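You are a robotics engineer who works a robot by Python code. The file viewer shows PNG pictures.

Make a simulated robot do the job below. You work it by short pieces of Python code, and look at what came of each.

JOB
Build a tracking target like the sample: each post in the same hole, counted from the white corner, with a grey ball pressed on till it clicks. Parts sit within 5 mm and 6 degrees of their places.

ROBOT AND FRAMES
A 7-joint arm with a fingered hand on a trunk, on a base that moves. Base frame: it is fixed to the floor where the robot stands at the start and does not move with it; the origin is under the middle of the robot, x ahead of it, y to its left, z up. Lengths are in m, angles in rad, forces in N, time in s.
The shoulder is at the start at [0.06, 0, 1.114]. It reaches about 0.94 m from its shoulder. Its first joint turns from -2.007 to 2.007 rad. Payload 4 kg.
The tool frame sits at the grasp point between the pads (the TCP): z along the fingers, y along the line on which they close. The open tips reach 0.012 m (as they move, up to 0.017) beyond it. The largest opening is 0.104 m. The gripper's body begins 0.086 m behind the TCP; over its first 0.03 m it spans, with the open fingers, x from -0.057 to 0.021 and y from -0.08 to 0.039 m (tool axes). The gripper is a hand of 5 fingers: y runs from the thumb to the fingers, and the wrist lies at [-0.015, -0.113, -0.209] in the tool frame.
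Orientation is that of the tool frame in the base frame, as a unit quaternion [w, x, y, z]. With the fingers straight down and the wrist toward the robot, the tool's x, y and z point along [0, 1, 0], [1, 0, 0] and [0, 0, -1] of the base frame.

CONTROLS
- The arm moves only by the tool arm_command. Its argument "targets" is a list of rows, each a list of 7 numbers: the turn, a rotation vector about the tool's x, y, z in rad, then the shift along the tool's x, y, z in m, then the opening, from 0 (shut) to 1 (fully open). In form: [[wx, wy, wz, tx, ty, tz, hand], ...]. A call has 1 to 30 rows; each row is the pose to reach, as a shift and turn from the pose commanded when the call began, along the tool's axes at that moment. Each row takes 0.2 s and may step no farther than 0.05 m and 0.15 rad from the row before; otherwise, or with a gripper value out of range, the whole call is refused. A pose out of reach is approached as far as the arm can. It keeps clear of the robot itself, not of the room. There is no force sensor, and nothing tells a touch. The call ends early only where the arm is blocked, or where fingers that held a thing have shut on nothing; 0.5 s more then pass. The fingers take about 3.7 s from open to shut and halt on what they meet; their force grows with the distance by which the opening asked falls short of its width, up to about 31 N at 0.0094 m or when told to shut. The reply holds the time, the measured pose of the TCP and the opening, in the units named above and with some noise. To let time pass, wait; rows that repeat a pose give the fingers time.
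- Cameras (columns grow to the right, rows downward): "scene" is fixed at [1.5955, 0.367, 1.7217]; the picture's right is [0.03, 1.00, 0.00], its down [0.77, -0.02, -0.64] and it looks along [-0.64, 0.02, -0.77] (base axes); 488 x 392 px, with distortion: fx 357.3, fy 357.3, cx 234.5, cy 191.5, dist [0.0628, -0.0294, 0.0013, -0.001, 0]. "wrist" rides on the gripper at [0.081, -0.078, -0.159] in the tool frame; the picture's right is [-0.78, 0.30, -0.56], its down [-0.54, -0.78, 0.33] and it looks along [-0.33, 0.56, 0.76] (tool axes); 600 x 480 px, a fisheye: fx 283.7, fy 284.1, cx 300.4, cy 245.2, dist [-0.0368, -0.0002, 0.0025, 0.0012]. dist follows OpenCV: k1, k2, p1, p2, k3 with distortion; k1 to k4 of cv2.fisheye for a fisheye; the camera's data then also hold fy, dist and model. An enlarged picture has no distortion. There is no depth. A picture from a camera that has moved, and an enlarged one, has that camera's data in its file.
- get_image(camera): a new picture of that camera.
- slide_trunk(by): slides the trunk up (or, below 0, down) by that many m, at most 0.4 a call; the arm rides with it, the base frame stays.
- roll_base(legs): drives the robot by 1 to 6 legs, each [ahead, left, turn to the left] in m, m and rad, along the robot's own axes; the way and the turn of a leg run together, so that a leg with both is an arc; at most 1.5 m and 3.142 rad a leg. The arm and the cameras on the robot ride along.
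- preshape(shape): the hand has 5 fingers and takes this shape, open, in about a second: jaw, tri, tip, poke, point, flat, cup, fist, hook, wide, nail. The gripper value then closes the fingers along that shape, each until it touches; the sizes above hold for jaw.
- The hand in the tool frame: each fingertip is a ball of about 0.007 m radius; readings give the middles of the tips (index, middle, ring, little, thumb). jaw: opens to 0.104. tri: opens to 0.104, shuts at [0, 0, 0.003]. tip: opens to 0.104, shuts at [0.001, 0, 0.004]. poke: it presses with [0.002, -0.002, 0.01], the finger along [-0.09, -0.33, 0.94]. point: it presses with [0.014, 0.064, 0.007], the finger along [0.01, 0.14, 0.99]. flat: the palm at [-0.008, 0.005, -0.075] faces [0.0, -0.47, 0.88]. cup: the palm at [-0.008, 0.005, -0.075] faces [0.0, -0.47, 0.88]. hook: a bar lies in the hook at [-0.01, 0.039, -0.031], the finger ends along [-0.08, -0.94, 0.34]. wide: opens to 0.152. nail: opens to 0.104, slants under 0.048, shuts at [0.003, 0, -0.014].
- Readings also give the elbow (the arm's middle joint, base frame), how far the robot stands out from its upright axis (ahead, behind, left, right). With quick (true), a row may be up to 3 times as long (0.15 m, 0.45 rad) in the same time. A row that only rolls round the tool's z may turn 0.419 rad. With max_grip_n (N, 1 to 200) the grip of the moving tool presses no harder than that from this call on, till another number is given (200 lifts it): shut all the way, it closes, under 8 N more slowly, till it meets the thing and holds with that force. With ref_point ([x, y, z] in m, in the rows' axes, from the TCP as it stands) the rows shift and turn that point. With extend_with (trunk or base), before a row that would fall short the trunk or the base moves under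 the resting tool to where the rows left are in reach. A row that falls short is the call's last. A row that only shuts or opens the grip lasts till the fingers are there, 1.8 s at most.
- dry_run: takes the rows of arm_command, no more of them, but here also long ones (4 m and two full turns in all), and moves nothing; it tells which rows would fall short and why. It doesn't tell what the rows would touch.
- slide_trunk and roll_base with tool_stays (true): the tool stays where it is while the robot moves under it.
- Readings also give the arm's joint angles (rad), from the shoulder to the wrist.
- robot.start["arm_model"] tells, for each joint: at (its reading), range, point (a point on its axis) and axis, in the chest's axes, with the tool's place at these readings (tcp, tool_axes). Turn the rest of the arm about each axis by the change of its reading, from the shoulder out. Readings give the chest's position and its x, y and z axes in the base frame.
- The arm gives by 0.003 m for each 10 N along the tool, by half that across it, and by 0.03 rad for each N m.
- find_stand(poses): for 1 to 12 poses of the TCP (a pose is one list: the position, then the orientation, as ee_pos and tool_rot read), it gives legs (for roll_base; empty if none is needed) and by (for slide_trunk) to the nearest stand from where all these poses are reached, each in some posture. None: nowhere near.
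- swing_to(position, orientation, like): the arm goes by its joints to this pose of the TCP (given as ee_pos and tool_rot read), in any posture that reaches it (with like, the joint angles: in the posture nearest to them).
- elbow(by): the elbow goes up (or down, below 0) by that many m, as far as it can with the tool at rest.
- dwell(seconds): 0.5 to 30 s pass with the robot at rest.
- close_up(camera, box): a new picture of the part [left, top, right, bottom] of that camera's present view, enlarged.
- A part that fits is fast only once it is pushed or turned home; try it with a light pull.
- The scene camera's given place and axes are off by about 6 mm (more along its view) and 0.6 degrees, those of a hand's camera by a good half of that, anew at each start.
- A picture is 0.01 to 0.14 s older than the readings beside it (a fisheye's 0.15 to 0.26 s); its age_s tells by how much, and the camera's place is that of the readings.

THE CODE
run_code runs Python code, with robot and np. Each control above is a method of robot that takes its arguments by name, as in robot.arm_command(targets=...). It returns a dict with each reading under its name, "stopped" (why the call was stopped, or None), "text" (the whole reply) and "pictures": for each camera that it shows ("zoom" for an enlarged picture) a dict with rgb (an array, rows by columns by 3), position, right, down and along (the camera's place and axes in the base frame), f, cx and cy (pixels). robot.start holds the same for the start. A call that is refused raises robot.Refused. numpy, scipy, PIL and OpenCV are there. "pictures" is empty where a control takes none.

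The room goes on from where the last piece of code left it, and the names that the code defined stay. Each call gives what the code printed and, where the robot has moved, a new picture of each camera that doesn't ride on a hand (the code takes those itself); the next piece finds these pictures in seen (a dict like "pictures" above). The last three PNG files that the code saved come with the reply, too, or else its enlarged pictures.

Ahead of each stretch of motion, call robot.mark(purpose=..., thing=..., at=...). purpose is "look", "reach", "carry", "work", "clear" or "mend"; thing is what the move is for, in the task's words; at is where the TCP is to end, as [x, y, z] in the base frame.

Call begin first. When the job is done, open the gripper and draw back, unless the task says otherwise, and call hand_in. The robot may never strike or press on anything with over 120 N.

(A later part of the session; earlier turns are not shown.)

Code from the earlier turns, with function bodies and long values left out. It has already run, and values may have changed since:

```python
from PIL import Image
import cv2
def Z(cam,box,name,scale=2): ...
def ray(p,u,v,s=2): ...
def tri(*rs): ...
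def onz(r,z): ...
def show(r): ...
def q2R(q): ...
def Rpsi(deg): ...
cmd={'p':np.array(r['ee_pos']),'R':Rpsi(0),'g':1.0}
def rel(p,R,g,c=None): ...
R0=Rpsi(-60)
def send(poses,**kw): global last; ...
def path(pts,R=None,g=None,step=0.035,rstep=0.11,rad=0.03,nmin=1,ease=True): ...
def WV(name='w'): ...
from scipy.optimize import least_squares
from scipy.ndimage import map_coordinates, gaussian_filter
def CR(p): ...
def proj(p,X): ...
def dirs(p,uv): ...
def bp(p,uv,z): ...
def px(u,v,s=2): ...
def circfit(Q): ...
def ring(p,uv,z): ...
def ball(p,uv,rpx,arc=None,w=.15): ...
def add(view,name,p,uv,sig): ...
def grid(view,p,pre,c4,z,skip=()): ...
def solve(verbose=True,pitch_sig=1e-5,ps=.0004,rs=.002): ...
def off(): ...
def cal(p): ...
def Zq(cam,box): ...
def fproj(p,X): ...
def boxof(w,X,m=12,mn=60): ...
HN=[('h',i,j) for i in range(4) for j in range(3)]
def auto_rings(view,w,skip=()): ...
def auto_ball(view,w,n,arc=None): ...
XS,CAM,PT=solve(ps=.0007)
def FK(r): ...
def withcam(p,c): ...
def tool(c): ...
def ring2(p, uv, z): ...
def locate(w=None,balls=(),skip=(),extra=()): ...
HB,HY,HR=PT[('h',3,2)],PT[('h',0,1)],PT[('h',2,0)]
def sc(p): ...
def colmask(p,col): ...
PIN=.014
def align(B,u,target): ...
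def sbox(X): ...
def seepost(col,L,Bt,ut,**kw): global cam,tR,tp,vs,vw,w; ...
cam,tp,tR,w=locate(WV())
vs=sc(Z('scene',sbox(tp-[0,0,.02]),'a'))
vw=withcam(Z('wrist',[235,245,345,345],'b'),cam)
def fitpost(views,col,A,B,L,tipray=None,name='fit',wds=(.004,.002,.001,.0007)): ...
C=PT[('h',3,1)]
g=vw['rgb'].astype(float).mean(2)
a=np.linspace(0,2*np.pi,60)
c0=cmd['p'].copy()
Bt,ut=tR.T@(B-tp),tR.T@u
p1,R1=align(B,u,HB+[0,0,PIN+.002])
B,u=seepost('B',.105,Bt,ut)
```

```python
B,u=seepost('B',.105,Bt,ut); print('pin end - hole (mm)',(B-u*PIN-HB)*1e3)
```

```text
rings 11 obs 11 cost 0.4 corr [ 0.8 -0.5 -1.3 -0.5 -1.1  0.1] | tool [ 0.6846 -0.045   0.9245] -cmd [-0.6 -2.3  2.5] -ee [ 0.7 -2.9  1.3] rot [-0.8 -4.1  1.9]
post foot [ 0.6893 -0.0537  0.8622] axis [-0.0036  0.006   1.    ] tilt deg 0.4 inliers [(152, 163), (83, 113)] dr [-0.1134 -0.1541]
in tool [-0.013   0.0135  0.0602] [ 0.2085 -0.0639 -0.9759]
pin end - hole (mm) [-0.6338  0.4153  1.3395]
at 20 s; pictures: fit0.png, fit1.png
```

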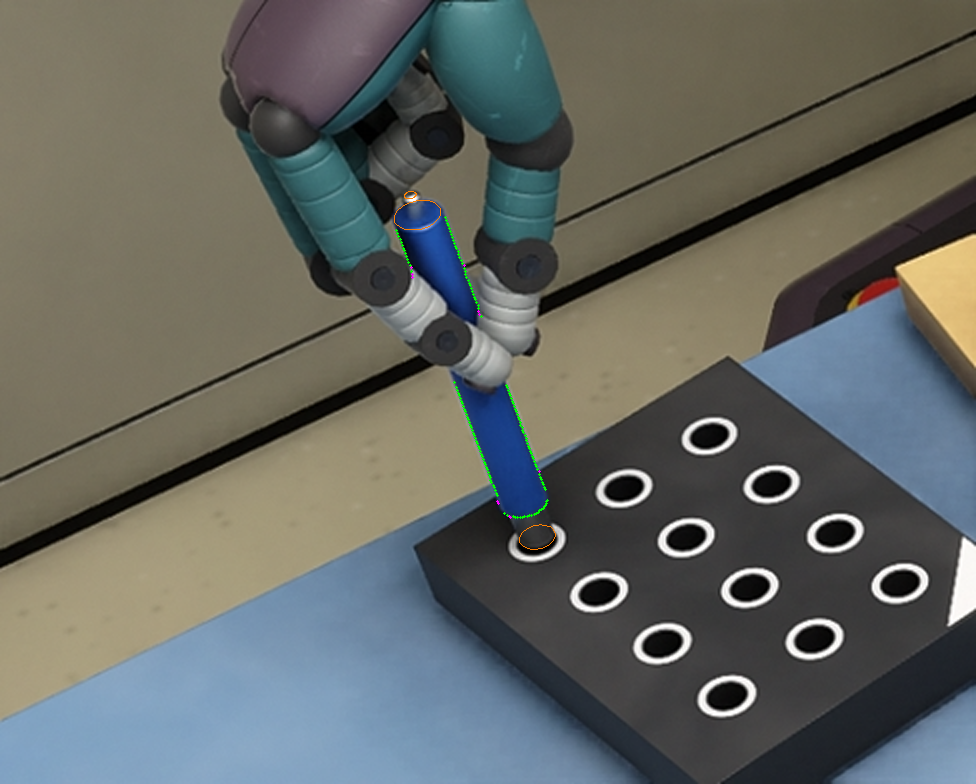

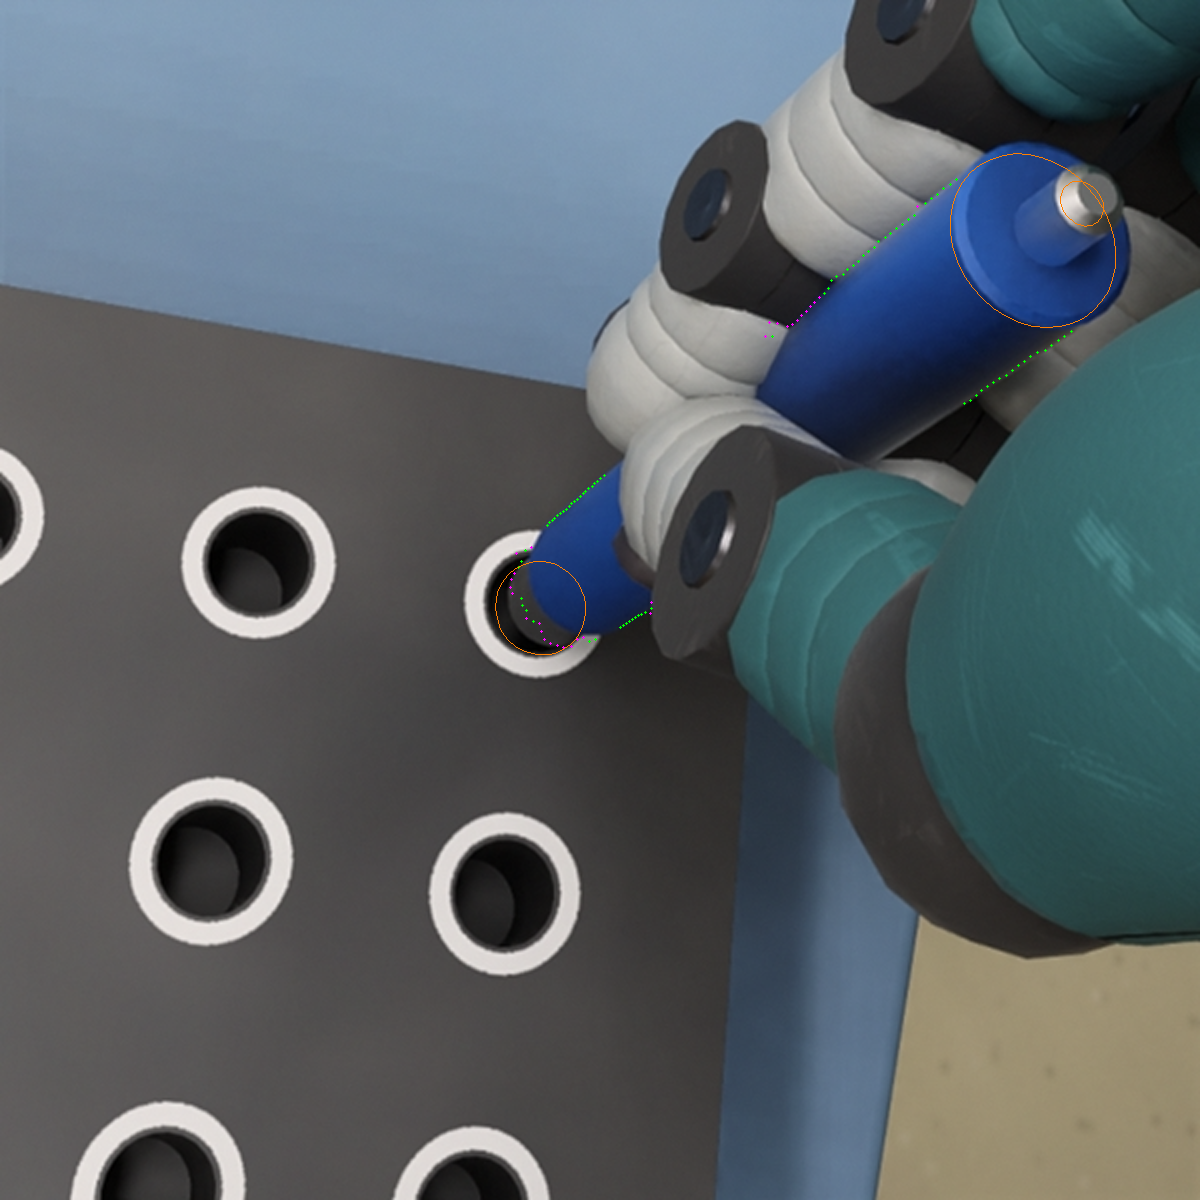

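```python
print((tp+tR@(Bt-ut*PIN)-HB)*1e3)
c0=cmd['p']+[.0003,-.0003,0]
robot.mark(purpose='carry',thing='blue post',at=(tp+[0,0,-.016]).tolist())
r=send([(c0+[0,0,-h],R1,0.) for h in(.0015,.0032,.0045)])
B,u=seepost('B',.105,Bt,ut); print('pin end - hole (mm)',(B-u*PIN-HB)*1e3)
```

```text
[-0.5939  0.0334  2.3034]
t 20.8 stopped None cmd [ 0.6855 -0.043   0.9174] ee [0.6838, -0.043, 0.92] d(mm) [-1.6916  0.0132  2.5569] rot err [ 0.0012 -0.0023  0.0014] w 0.0
   tips [[0.0087, 0.0094, 0.0039], [-0.0099, -0.003, -0.0015], [0.0045, 0.0003, -0.0005]] q [-0.49, 0.955, -0.733, 1.456, 0.236, 0.461, 1.086]
rings 11 obs 11 cost 0.5 corr [ 0.1 -0.1  1.5  0.4 -1.1  1.3] | tool [ 0.6844 -0.0446  0.9225] -cmd [-1.  -1.6  5. ] -ee [ 0.6 -1.6  2.5] rot [ 0.5 -1.7  3.4]
post foot [ 0.6896 -0.054   0.8588] axis [-0.0085 -0.0027  1.    ] tilt deg 0.5 inliers [(151, 161), (81, 114)] dr [-0.1115 -0.0498]
in tool [-0.0132  0.0145  0.0615] [ 0.1989 -0.061  -0.9781]
pin end - hole (mm) [-0.351   0.2395 -2.1212]
at 21 s; pictures: scene, fit0.png, fit1.png
```

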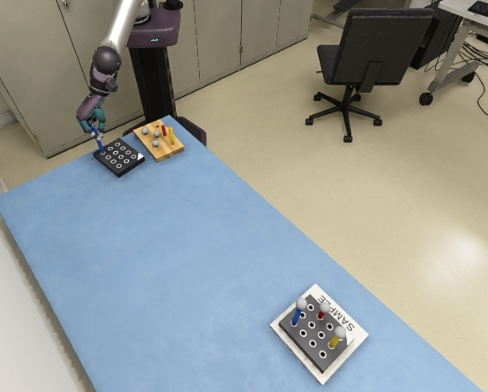

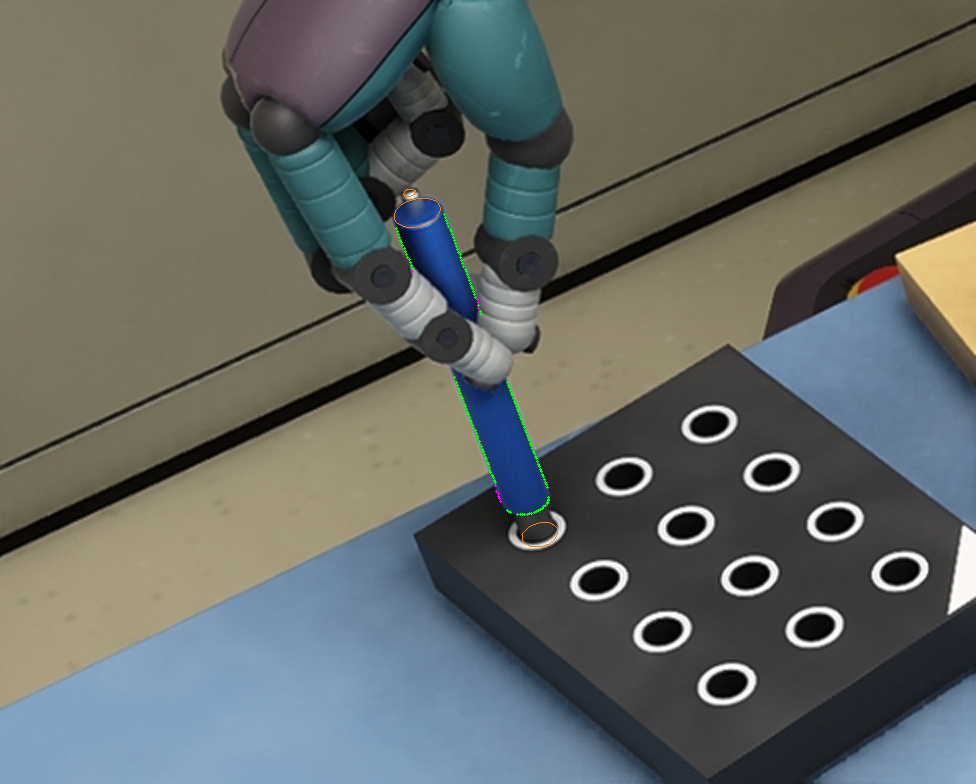

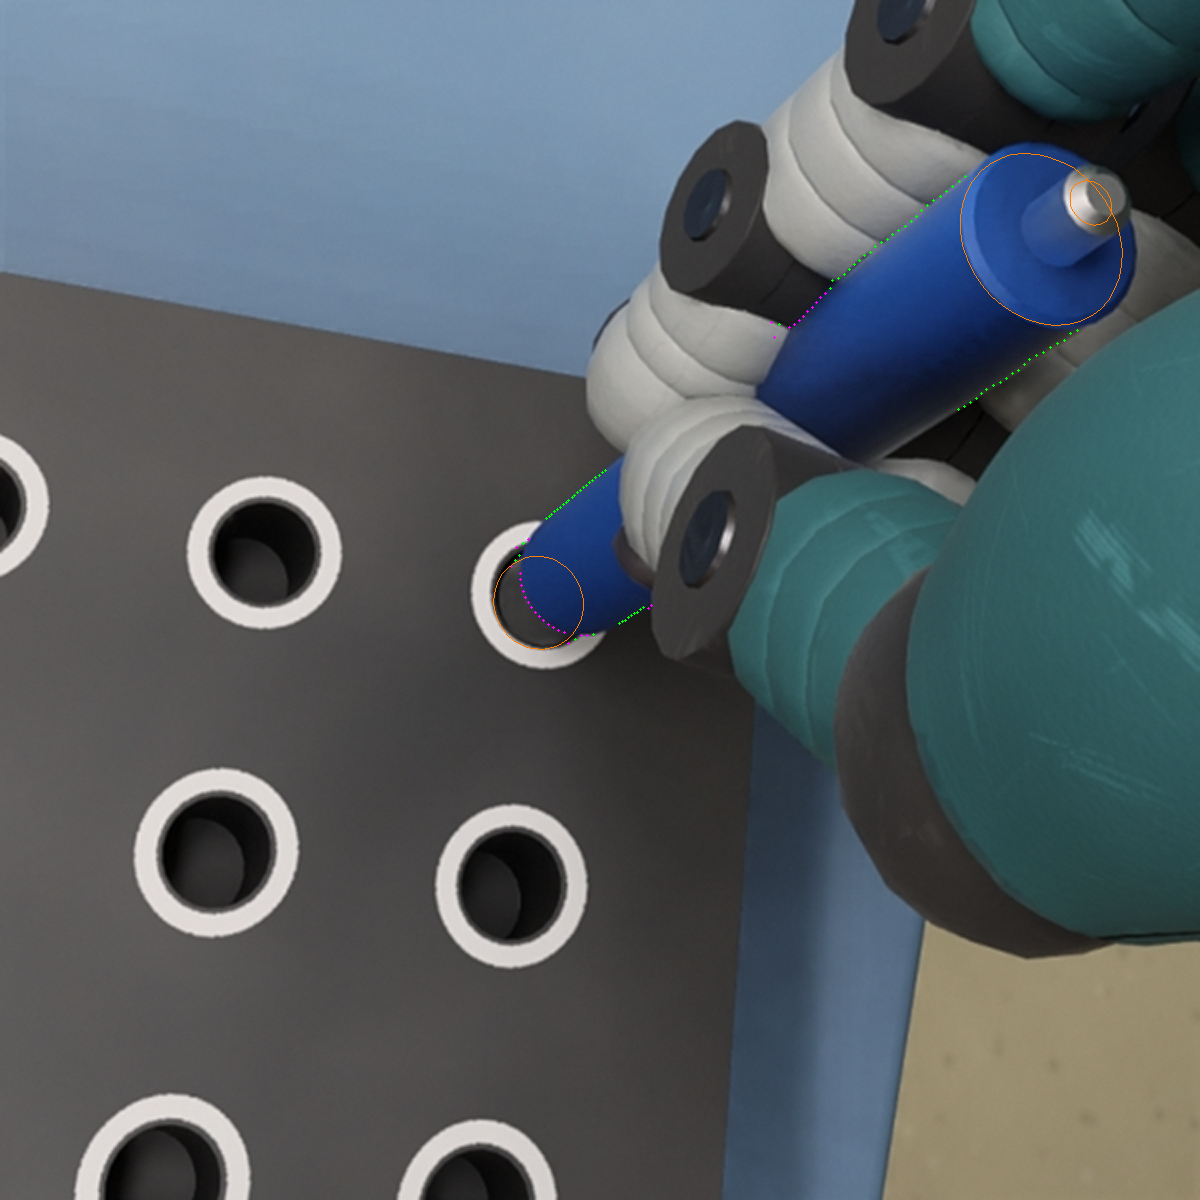

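```python
c0=cmd['p']+[.0006,0,0]
robot.mark(purpose='work',thing='blue post',at=(tp+[0,0,-.013]).tolist())
r=send([(c0+[0,0,-h],R1,0.) for h in(.003,.006,.009,.0115,.013,.014)])
B,u=seepost('B',.105,Bt,ut); print('foot - hole (mm)',(B-HB)*1e3)
```

```text
t 22.1 stopped None cmd [ 0.6861 -0.043   0.9034] ee [0.6845, -0.0455, 0.9078] d(mm) [-1.5916 -2.4868  4.3569] rot err [ 0.0012 -0.0023  0.0014] w 0.0
   tips [[0.0087, 0.0094, 0.0039], [-0.0099, -0.003, -0.0015], [0.0045, 0.0003, -0.0005]] q [-0.482, 0.977, -0.723, 1.456, 0.243, 0.436, 1.087]
rings 11 obs 11 cost 0.5 corr [-1.4  0.7  0.3  1.1  0.1  0.7] | tool [ 0.6846 -0.0461  0.9093] -cmd [-1.5 -3.1  5.8] -ee [ 0.1 -0.6  1.5] rot [ 0.5 -3.   3.6]
post foot [ 0.6901 -0.0545  0.8468] axis [-0.0148 -0.0194  0.9997] tilt deg 1.4 inliers [(144, 156), (99, 119)] dr [-0.0808 -0.0784]
in tool [-0.0122  0.0136  0.0605] [ 0.1866 -0.0488 -0.9812]
foot - hole (mm) [ 0.0829 -0.2854 -0.0695]
at 22 s; pictures: scene, fit0.png, fit1.png
```

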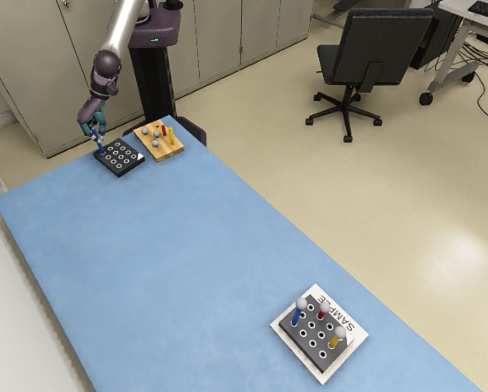

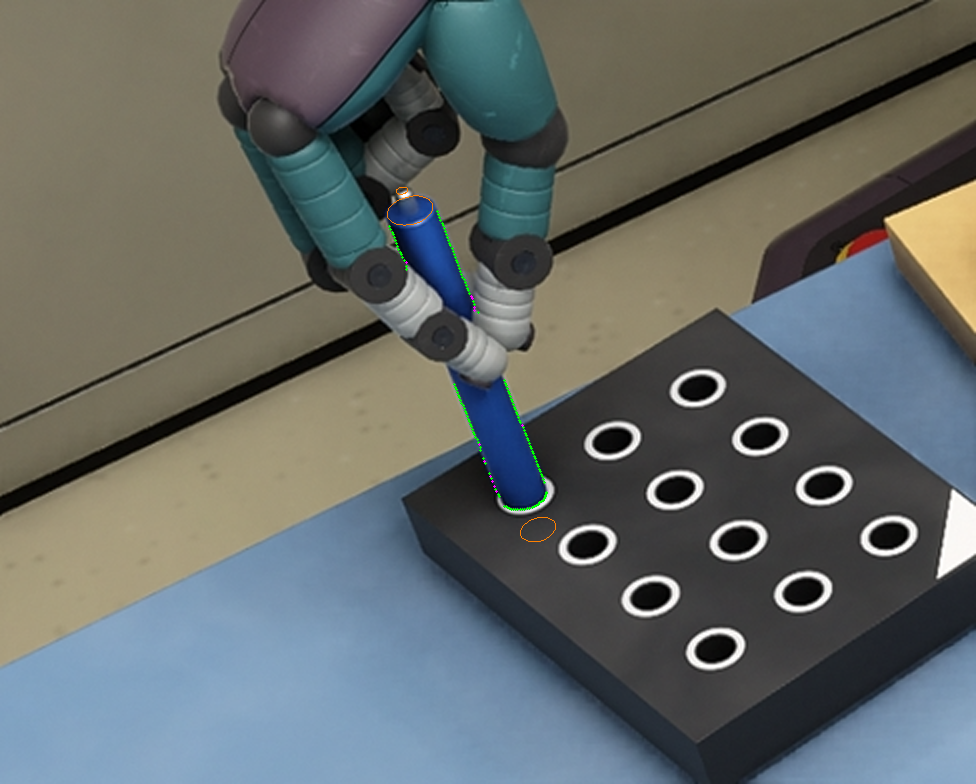

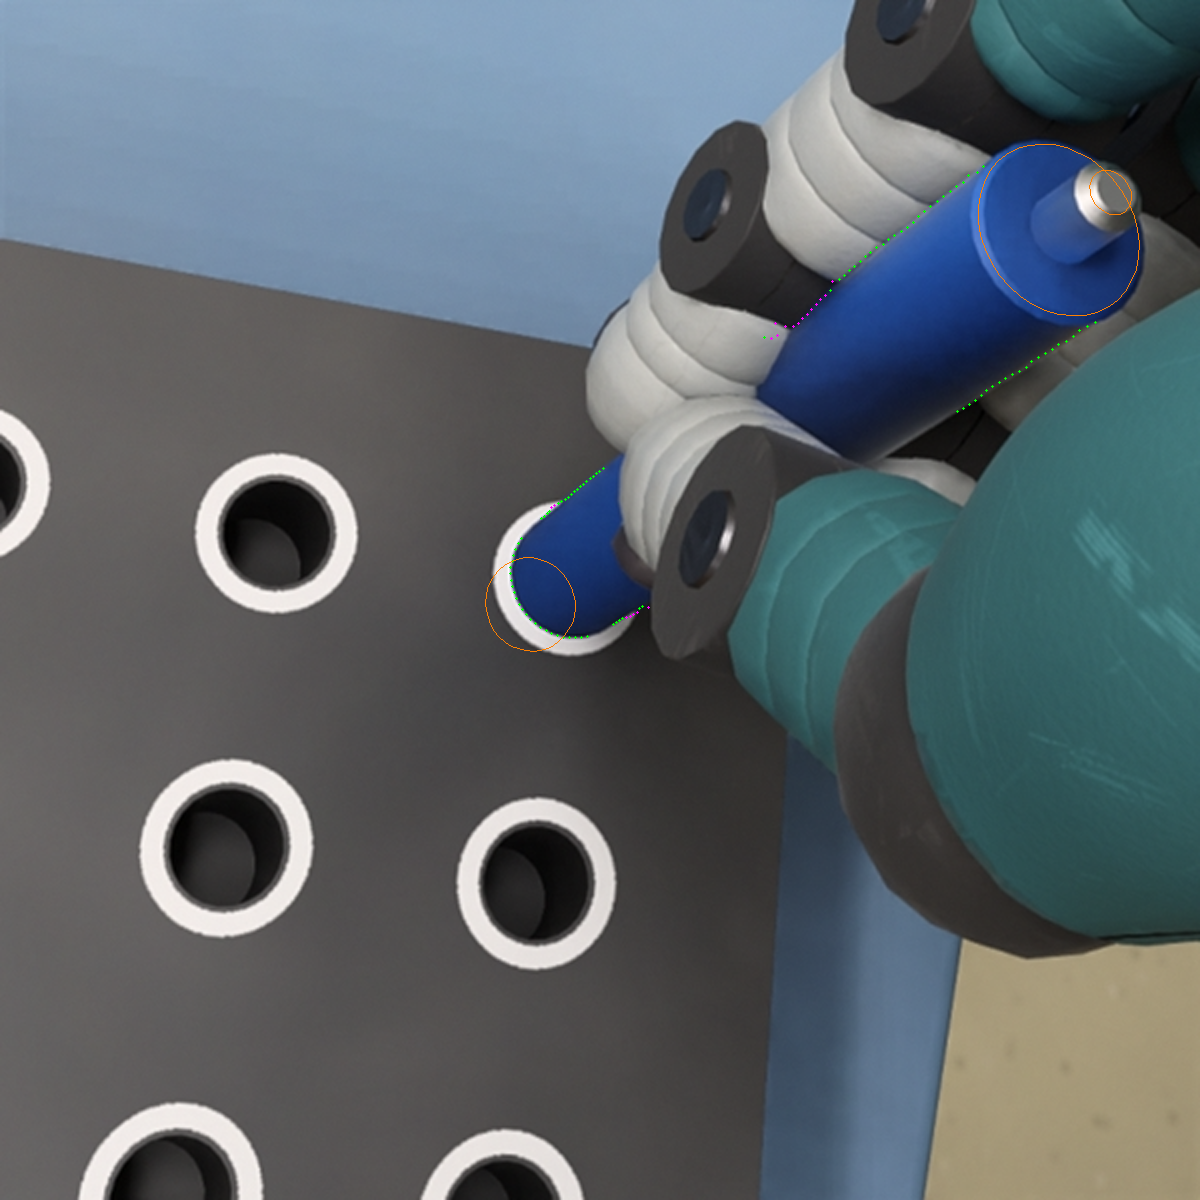

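```python
def platecheck(update=False):
    p=sc(Zq('scene',[80,125,161,190])); D=[]
    for n in HN:
        o=ring2(p,proj(p,PT[n])[0],PT[n][2])
        if o and o[3]>=55 and o[2]<1e-4 and abs(o[1]-.008)<2e-4: D.append((PT[n][:2],bp(p,o[0],PT[n][2])[0][:2]))
    a=np.array([d[0] for d in D]);b=np.array([d[1] for d in D]); a0=a-a.mean(0); b0=b-b.mean(0)
    th=np.arctan2((a0[:,0]*b0[:,1]-a0[:,1]*b0[:,0]).sum(),(a0*b0).sum())
    print('plate rings',len(D),'shift mm',(b-a).mean(0)*1e3,'turn deg %.2f'%np.degrees(th))
    if update:
        M=np.array([[np.cos(th),-np.sin(th)],[np.sin(th),np.cos(th)]])
        for n in HN: PT[n]=np.r_[M@(PT[n][:2]-a.mean(0))+b.mean(0),PT[n][2]]
platecheck()
Bt,ut=tR.T@(B-tp),tR.T@u
c0=cmd['p'].copy(); yh=R1[:,1]*[1,1,0]
robot.mark(purpose='clear',thing='blue post',at=(tp+[0,0,.07]).tolist())
r=send([(c0+[0,0,-h]-yh*s+[.0006,.0008,0],R1,g) for h,s,g in((.002,0.0005,0.),(.004,.0015,.04),(.006,.003,.08),(.007,.004,.125))])
B,u=seepost('B',.105,tR.T@(HB-tp-(cmd['p']-c0)),ut); print('foot - hole (mm)',(B-HB)*1e3); platecheck()
```

```text
plate rings 11 shift mm [ 0.0012 -0.006 ] turn deg 0.01
t 23.5 stopped None cmd [ 0.6848 -0.0387  0.8964] ee [0.6831, -0.0411, 0.8989] d(mm) [-1.6531 -2.3776  2.4569] rot err [-0.0009 -0.0029  0.0031] w 0.0163
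   tips [[0.0101, 0.0199, 0.0048], [-0.0104, 0.0097, 0.0008], [0.001, -0.0133, 0.003]] q [-0.494, 0.995, -0.723, 1.457, 0.248, 0.428, 1.103]
rings 11 obs 11 cost 0.6 corr [-0.9 -1.8 -0.2 -0.9  0.1  0.9] | tool [ 0.6837 -0.0417  0.9004] -cmd [-1. -3.  4.] -ee [ 0.6 -0.6  1.5] rot [ 0.2 -3.9  2.3]
post foot [ 0.6901 -0.0544  0.8471] axis [ 0.0421 -0.0345  0.9985] tilt deg 3.1 inliers [(137, 160), (169, 204)] dr [-0.0891 -0.0205]
in tool [-0.0116  0.0173  0.0511] [ 0.2289 -0.0071 -0.9734]
foot - hole (mm) [ 0.116  -0.2247  0.2123]
plate rings 11 shift mm [ 0.0006 -0.0061] turn deg 0.01
at 24 s; pictures: scene, fit0.png, fit1.png
```

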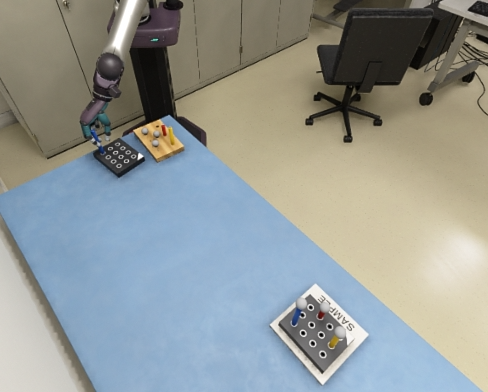

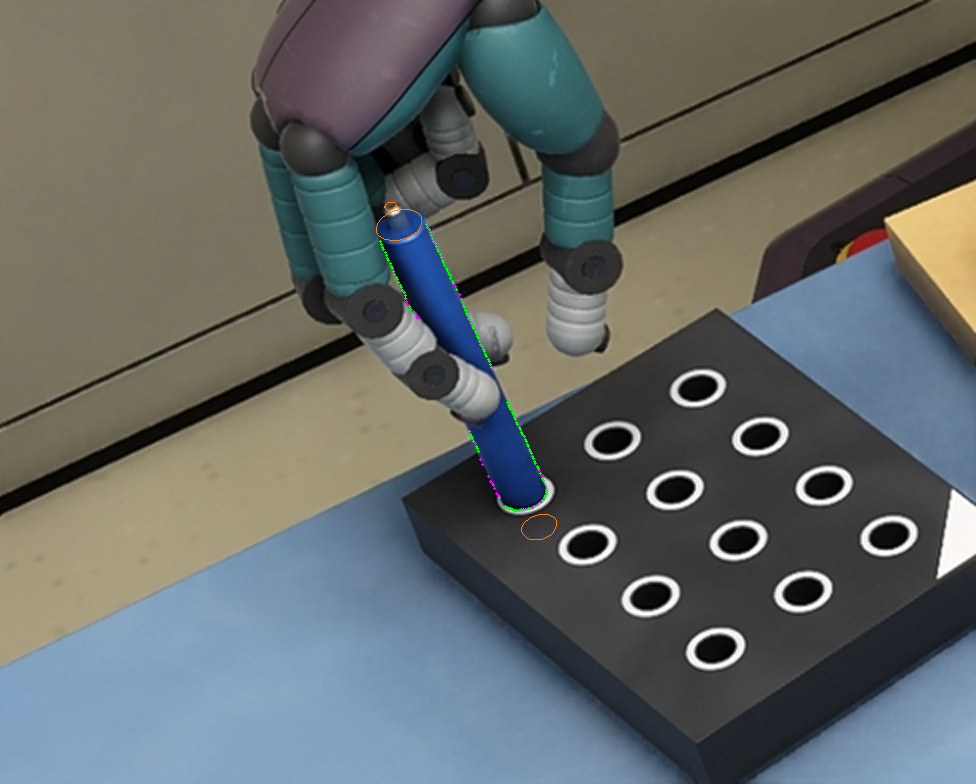

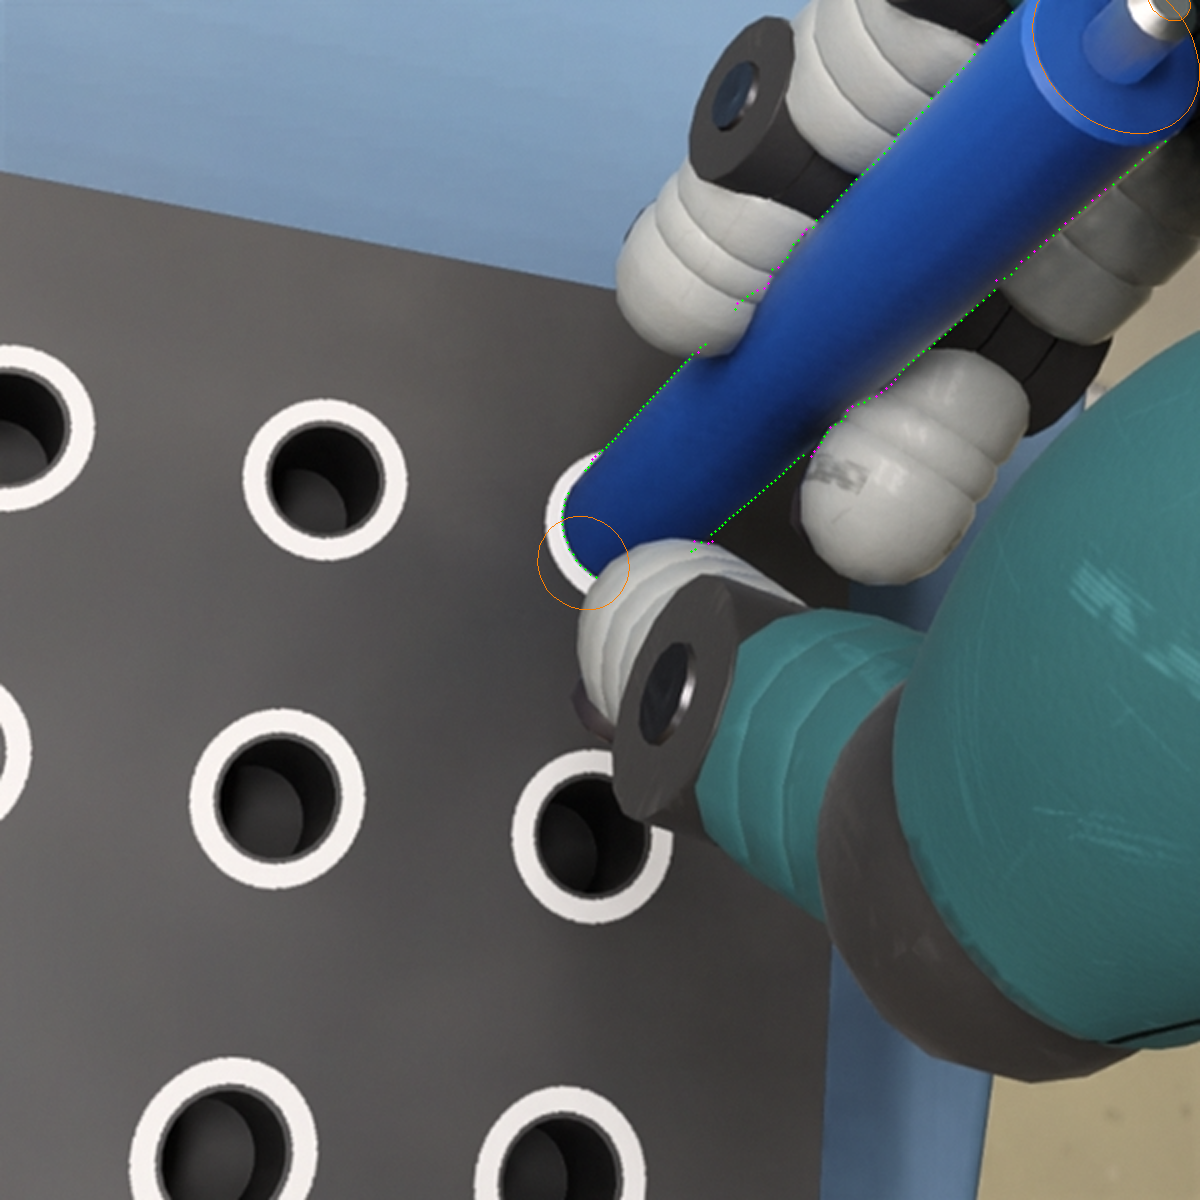

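```python
c0=cmd['p'].copy()
r=send([(c0+[0,0,-h]+yh*s,R1,g) for h,s,g in((.0007,.0005,.17),(.0014,.0015,.22),(.002,.003,.27),(.002,.005,.32),(.002,.007,.36))])
cam,tp,tR,w=locate()
B,u=seepost('B',.105,tR.T@(HB-tp),tR.T@[0.01,-0.01,1]); print('foot - hole (mm)',(B-HB)*1e3); platecheck()
```

```text
t 25.2 stopped None cmd [ 0.6881 -0.0448  0.8944] ee [0.6843, -0.0381, 0.899] d(mm) [-3.8454  6.7313  4.5569] rot err [0.0116 0.0044 0.0046] w 0.0364
   tips [[0.0098, 0.0282, 0.0038], [-0.0099, 0.0174, 0.0008], [0.0006, -0.0275, 0.0034]] q [-0.473, 0.995, -0.705, 1.443, 0.251, 0.435, 1.087]
rings 9 obs 9 cost 19.7 corr [  1.6   4.6  -1.1   1.2  -0.9 -55.7] | tool [ 0.681  -0.0353  0.9   ] -cmd [-7.2  9.5  5.5] -ee [-3.3  2.8  1. ] rot [ 10.3   2.5 -47.8]
rings 9 obs 9 cost 19.7 corr [  1.7   4.6  -1.1   1.1  -0.9 -55.7] | tool [ 0.681  -0.0353  0.9   ] -cmd [-7.2  9.5  5.5] -ee [-3.3  2.8  1. ] rot [ 10.3   2.5 -47.8]
post foot [ 0.6903 -0.0507  0.8562] axis [ 0.0568 -0.0533  0.997 ] tilt deg 4.5 inliers [(11, 18), (181, 202)] dr [-0.05   -0.2066]
in tool [-0.0073  0.0209  0.0418] [ 0.2352  0.0032 -0.9719]
foot - hole (mm) [0.2923 3.5405 9.3424]
plate rings 11 shift mm [ 1.0675 -3.9354] turn deg 3.17
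at 25 s; pictures: scene, fit0.png, fit1.png
```

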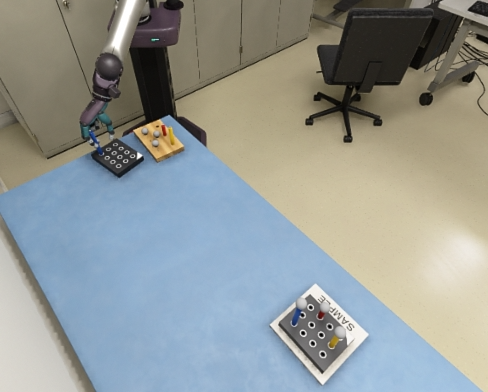

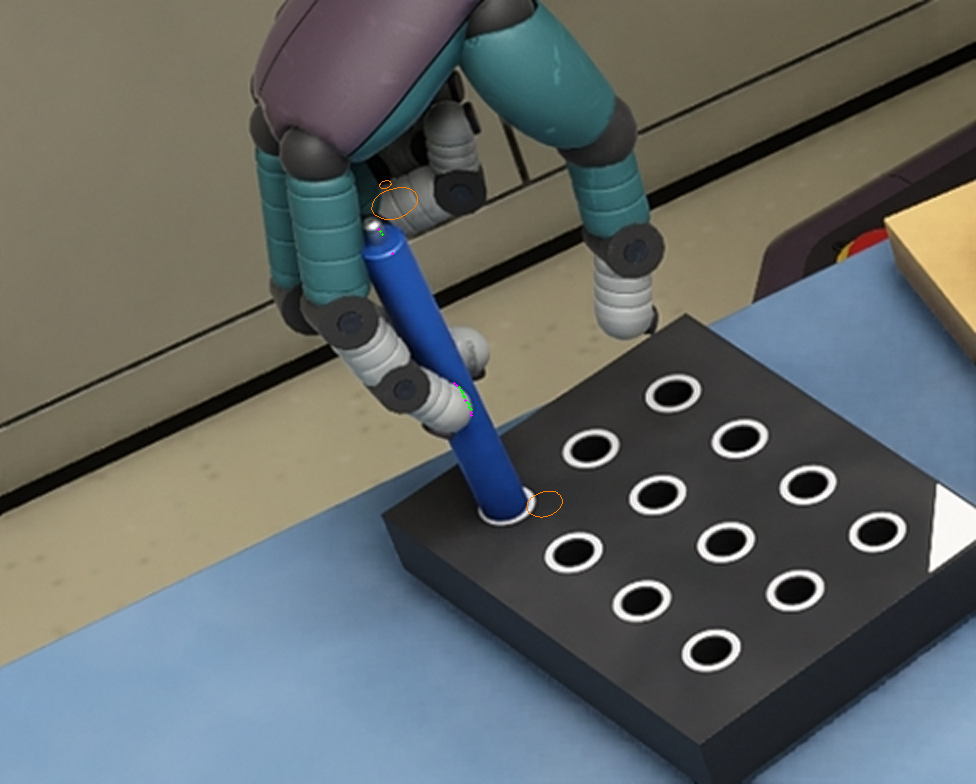

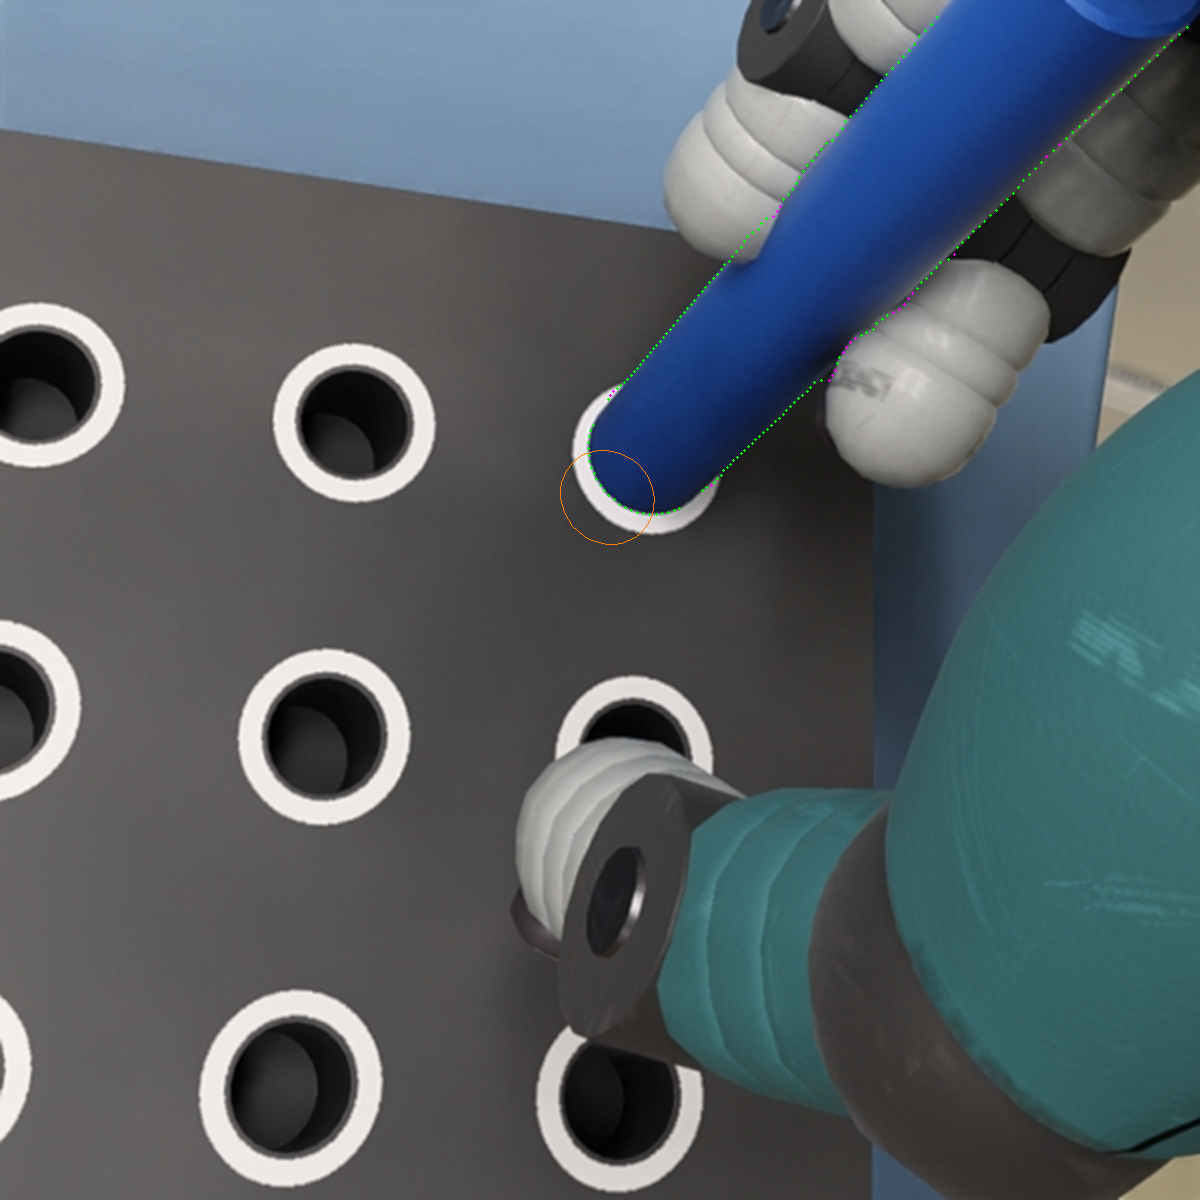

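```python
c0=cmd['p'].copy(); xh=R1[:,0]*[1,1,0]
robot.mark(purpose='mend',thing='blue post',at=[0.684,-0.038,0.90])
r=send([(c0-yh*s-xh*s/8,R1,.36) for s in(.003,.006,.008)])
platecheck(update=True); HB,HY,HR=PT[('h',3,2)],PT[('h',0,1)],PT[('h',2,0)]
cam,tp,tR,w=locate(WV())
B,u=seepost('B',.105,tR.T@(HB-tp),tR.T@[0.03,-0.03,1]); print('foot - hole (mm)',(B-HB)*1e3)
```

```text
t 26.4 stopped None cmd [ 0.6834 -0.0383  0.8944] ee [0.6821, -0.0417, 0.8955] d(mm) [-1.3071 -3.3859  1.0569] rot err [ 0.0004  0.0017 -0.0003] w 0.0387
   tips [[0.0071, 0.0282, 0.0047], [-0.0083, 0.0263, 0.0044], [0.0006, -0.0275, 0.0034]] q [-0.496, 0.997, -0.723, 1.466, 0.248, 0.419, 1.105]
plate rings 11 shift mm [ 1.0677 -3.9364] turn deg 3.17
cam in tool [ 0.0797 -0.0791 -0.1592] [-0.333   0.5567  0.7609] [-0.7768  0.2955 -0.556 ]
rings 9 obs 9 cost 0.3 corr [ 0.2 -0.1 -1.  -0.2 -0.3  1. ] | tool [ 0.6813 -0.0429  0.898 ] -cmd [-2.1 -4.6  3.6] -ee [-0.8 -1.2  2.5] rot [-0.  -1.2 -0.1]
rings 9 obs 9 cost 0.3 corr [ 0.2 -0.1 -1.  -0.2 -0.3  1. ] | tool [ 0.6813 -0.0429  0.898 ] -cmd [-2.1 -4.6  3.6] -ee [-0.8 -1.2  2.5] rot [-0.  -1.2 -0.1]
post foot [ 0.6942 -0.0578  0.847 ] axis [-0.0057  0.0906  0.9959] tilt deg 5.2 inliers [(178, 216), (223, 227)] dr [-0.084 -0.036]
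in tool [-0.0064  0.0223  0.0496] [ 0.243  -0.1405 -0.9598]
foot - hole (mm) [-0.1611  0.8193  0.082 ]
at 26 s; pictures: scene, w.png, fit0.png, fit1.png
```

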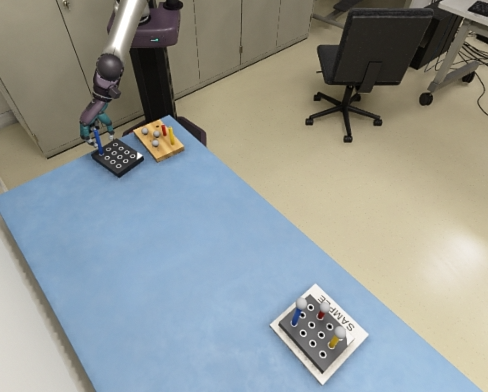

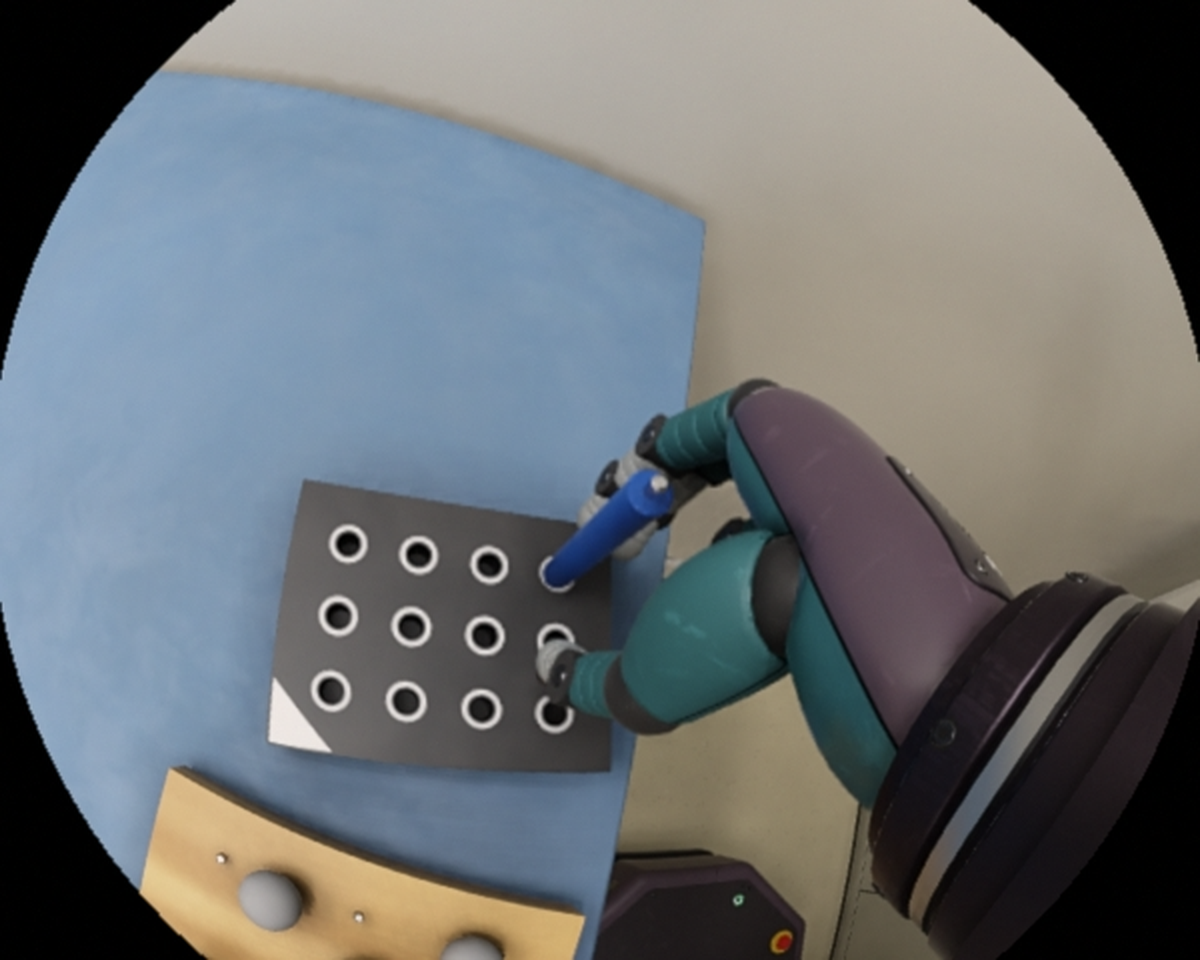

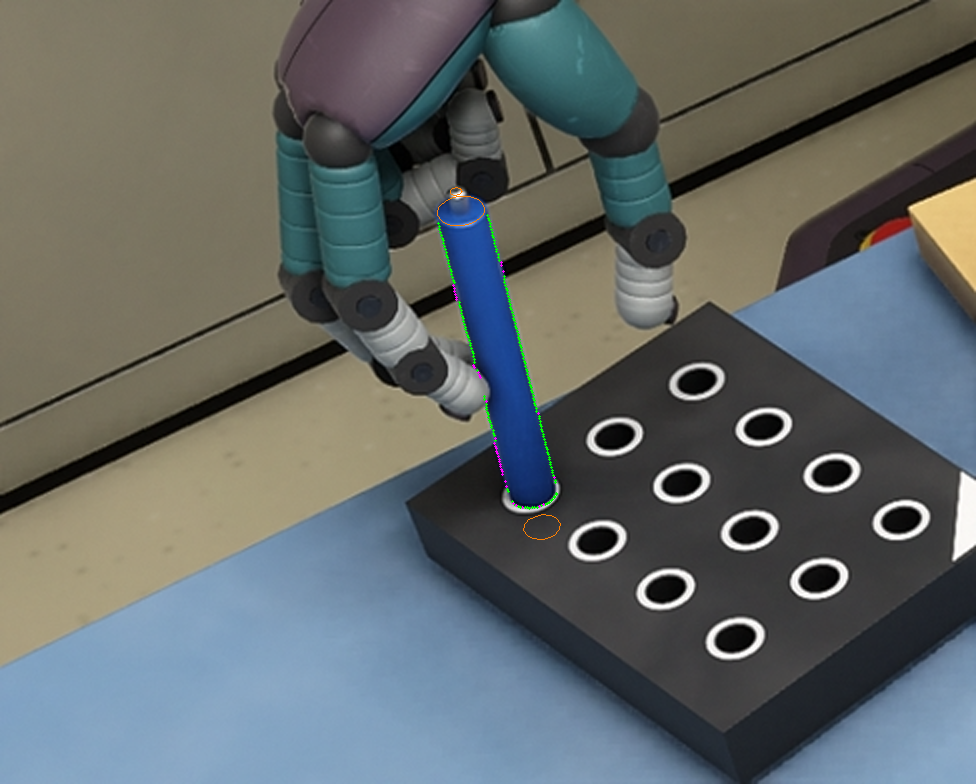

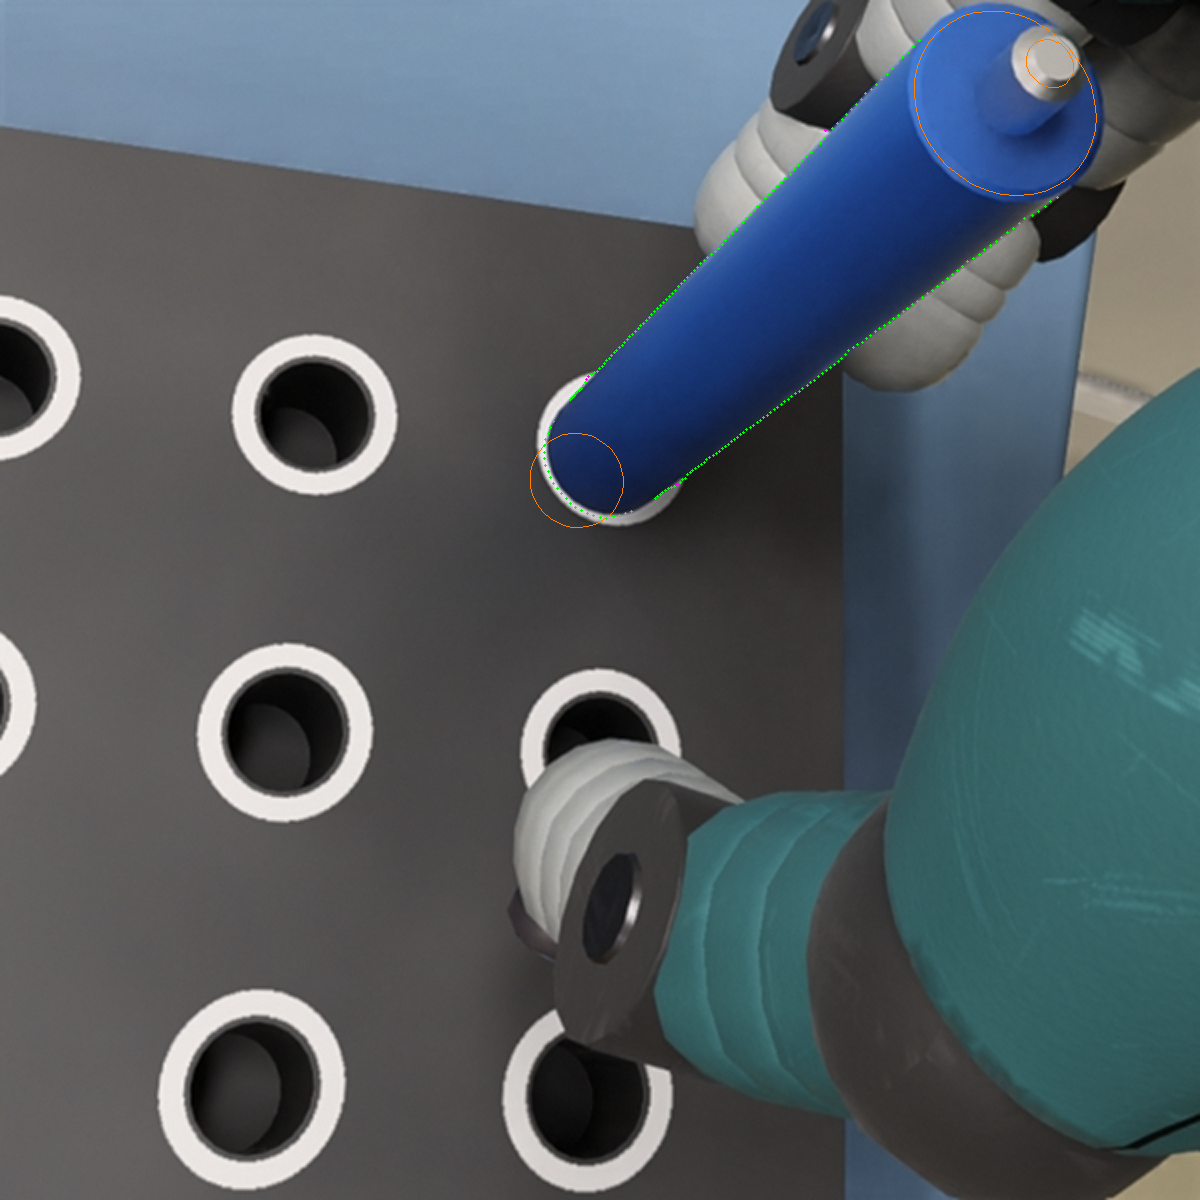

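```python
def chain(*segs):
    sv=dict(cmd); ps=[]
    for s in segs:
        q=s() if callable(s) else s; ps+=q; cmd['p'],cmd['R'],cmd['g']=ps[-1]
    cmd.update(sv); return ps
c0=cmd['p'].copy(); c1=c0+yh*.016+xh*.004
robot.mark(purpose='clear',thing='blue post',at=[.693,-.056,.985])
r=send(chain(lambda:path([c1+[0,0,.002],c1+[0,0,.085]],rad=.008,step=.018)))
OFF=np.array([-.003,-.002,.0031])
T=np.array([*PT['tipY'][:2],.889])-R0@[.0002,.002,0]
robot.mark(purpose='reach',thing='yellow post',at=T.tolist())
r=send(path([cmd['p']+[-.01,.05,.004],T+[0,0,.065]-OFF,T-OFF],R=R0,g=.27,step=.022,rad=.022))
platecheck()
cam,tp,tR,w=locate(WV(),balls=['b3']); print('err tool',tR.T@(tp-T)*1e3)
_=Z('scene',[70,95,195,185],'a')
```

```text
t 28.2 stopped None cmd [ 0.6946 -0.0504  0.9794] ee [0.6932, -0.0516, 0.9813] d(mm) [-1.4067 -1.1801  1.8569] rot err [-0.0009 -0.0029  0.0031] w 0.0362
   tips [[0.0095, 0.0254, 0.0037], [-0.0083, 0.0263, 0.0044], [0.0006, -0.0275, 0.0034]] q [-0.478, 0.866, -0.761, 1.396, 0.206, 0.585, 1.049]
t 31.4 stopped None cmd [0.6484 0.1845 0.8859] ee [0.6461, 0.1848, 0.8876] d(mm) [-2.2536  0.3008  1.7   ] rot err [-0.0039 -0.001   0.0003] w 0.0273
   tips [[0.0087, 0.0211, 0.0042], [-0.0084, 0.0211, 0.0037], [-0.0002, -0.022, 0.0035]] q [-0.911, 1.176, -0.829, 1.18, 0.127, 0.939, 1.491]
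plate rings 11 shift mm [-0.     -0.0011] turn deg 0.00
cam in tool [ 0.0796 -0.0777 -0.157 ] [-0.3326  0.5547  0.7627] [-0.7762  0.2985 -0.5553]
rings 7 obs 7 cost 1.7 corr [-0.7 -1.6  2.2  2.7 -2.5  1.3] | tool [0.6458 0.1823 0.8908] -cmd [-2.5 -2.2  4.9] -ee [-0.3 -2.5  3.2] rot [ 1.2 -4.2  2.7]
err tool [ 0.2957  0.4263 -1.8066]
a 1416.6 643.6 399.1 (392, 488, 3)
at 31 s; pictures: scene, w.png, a.png
```

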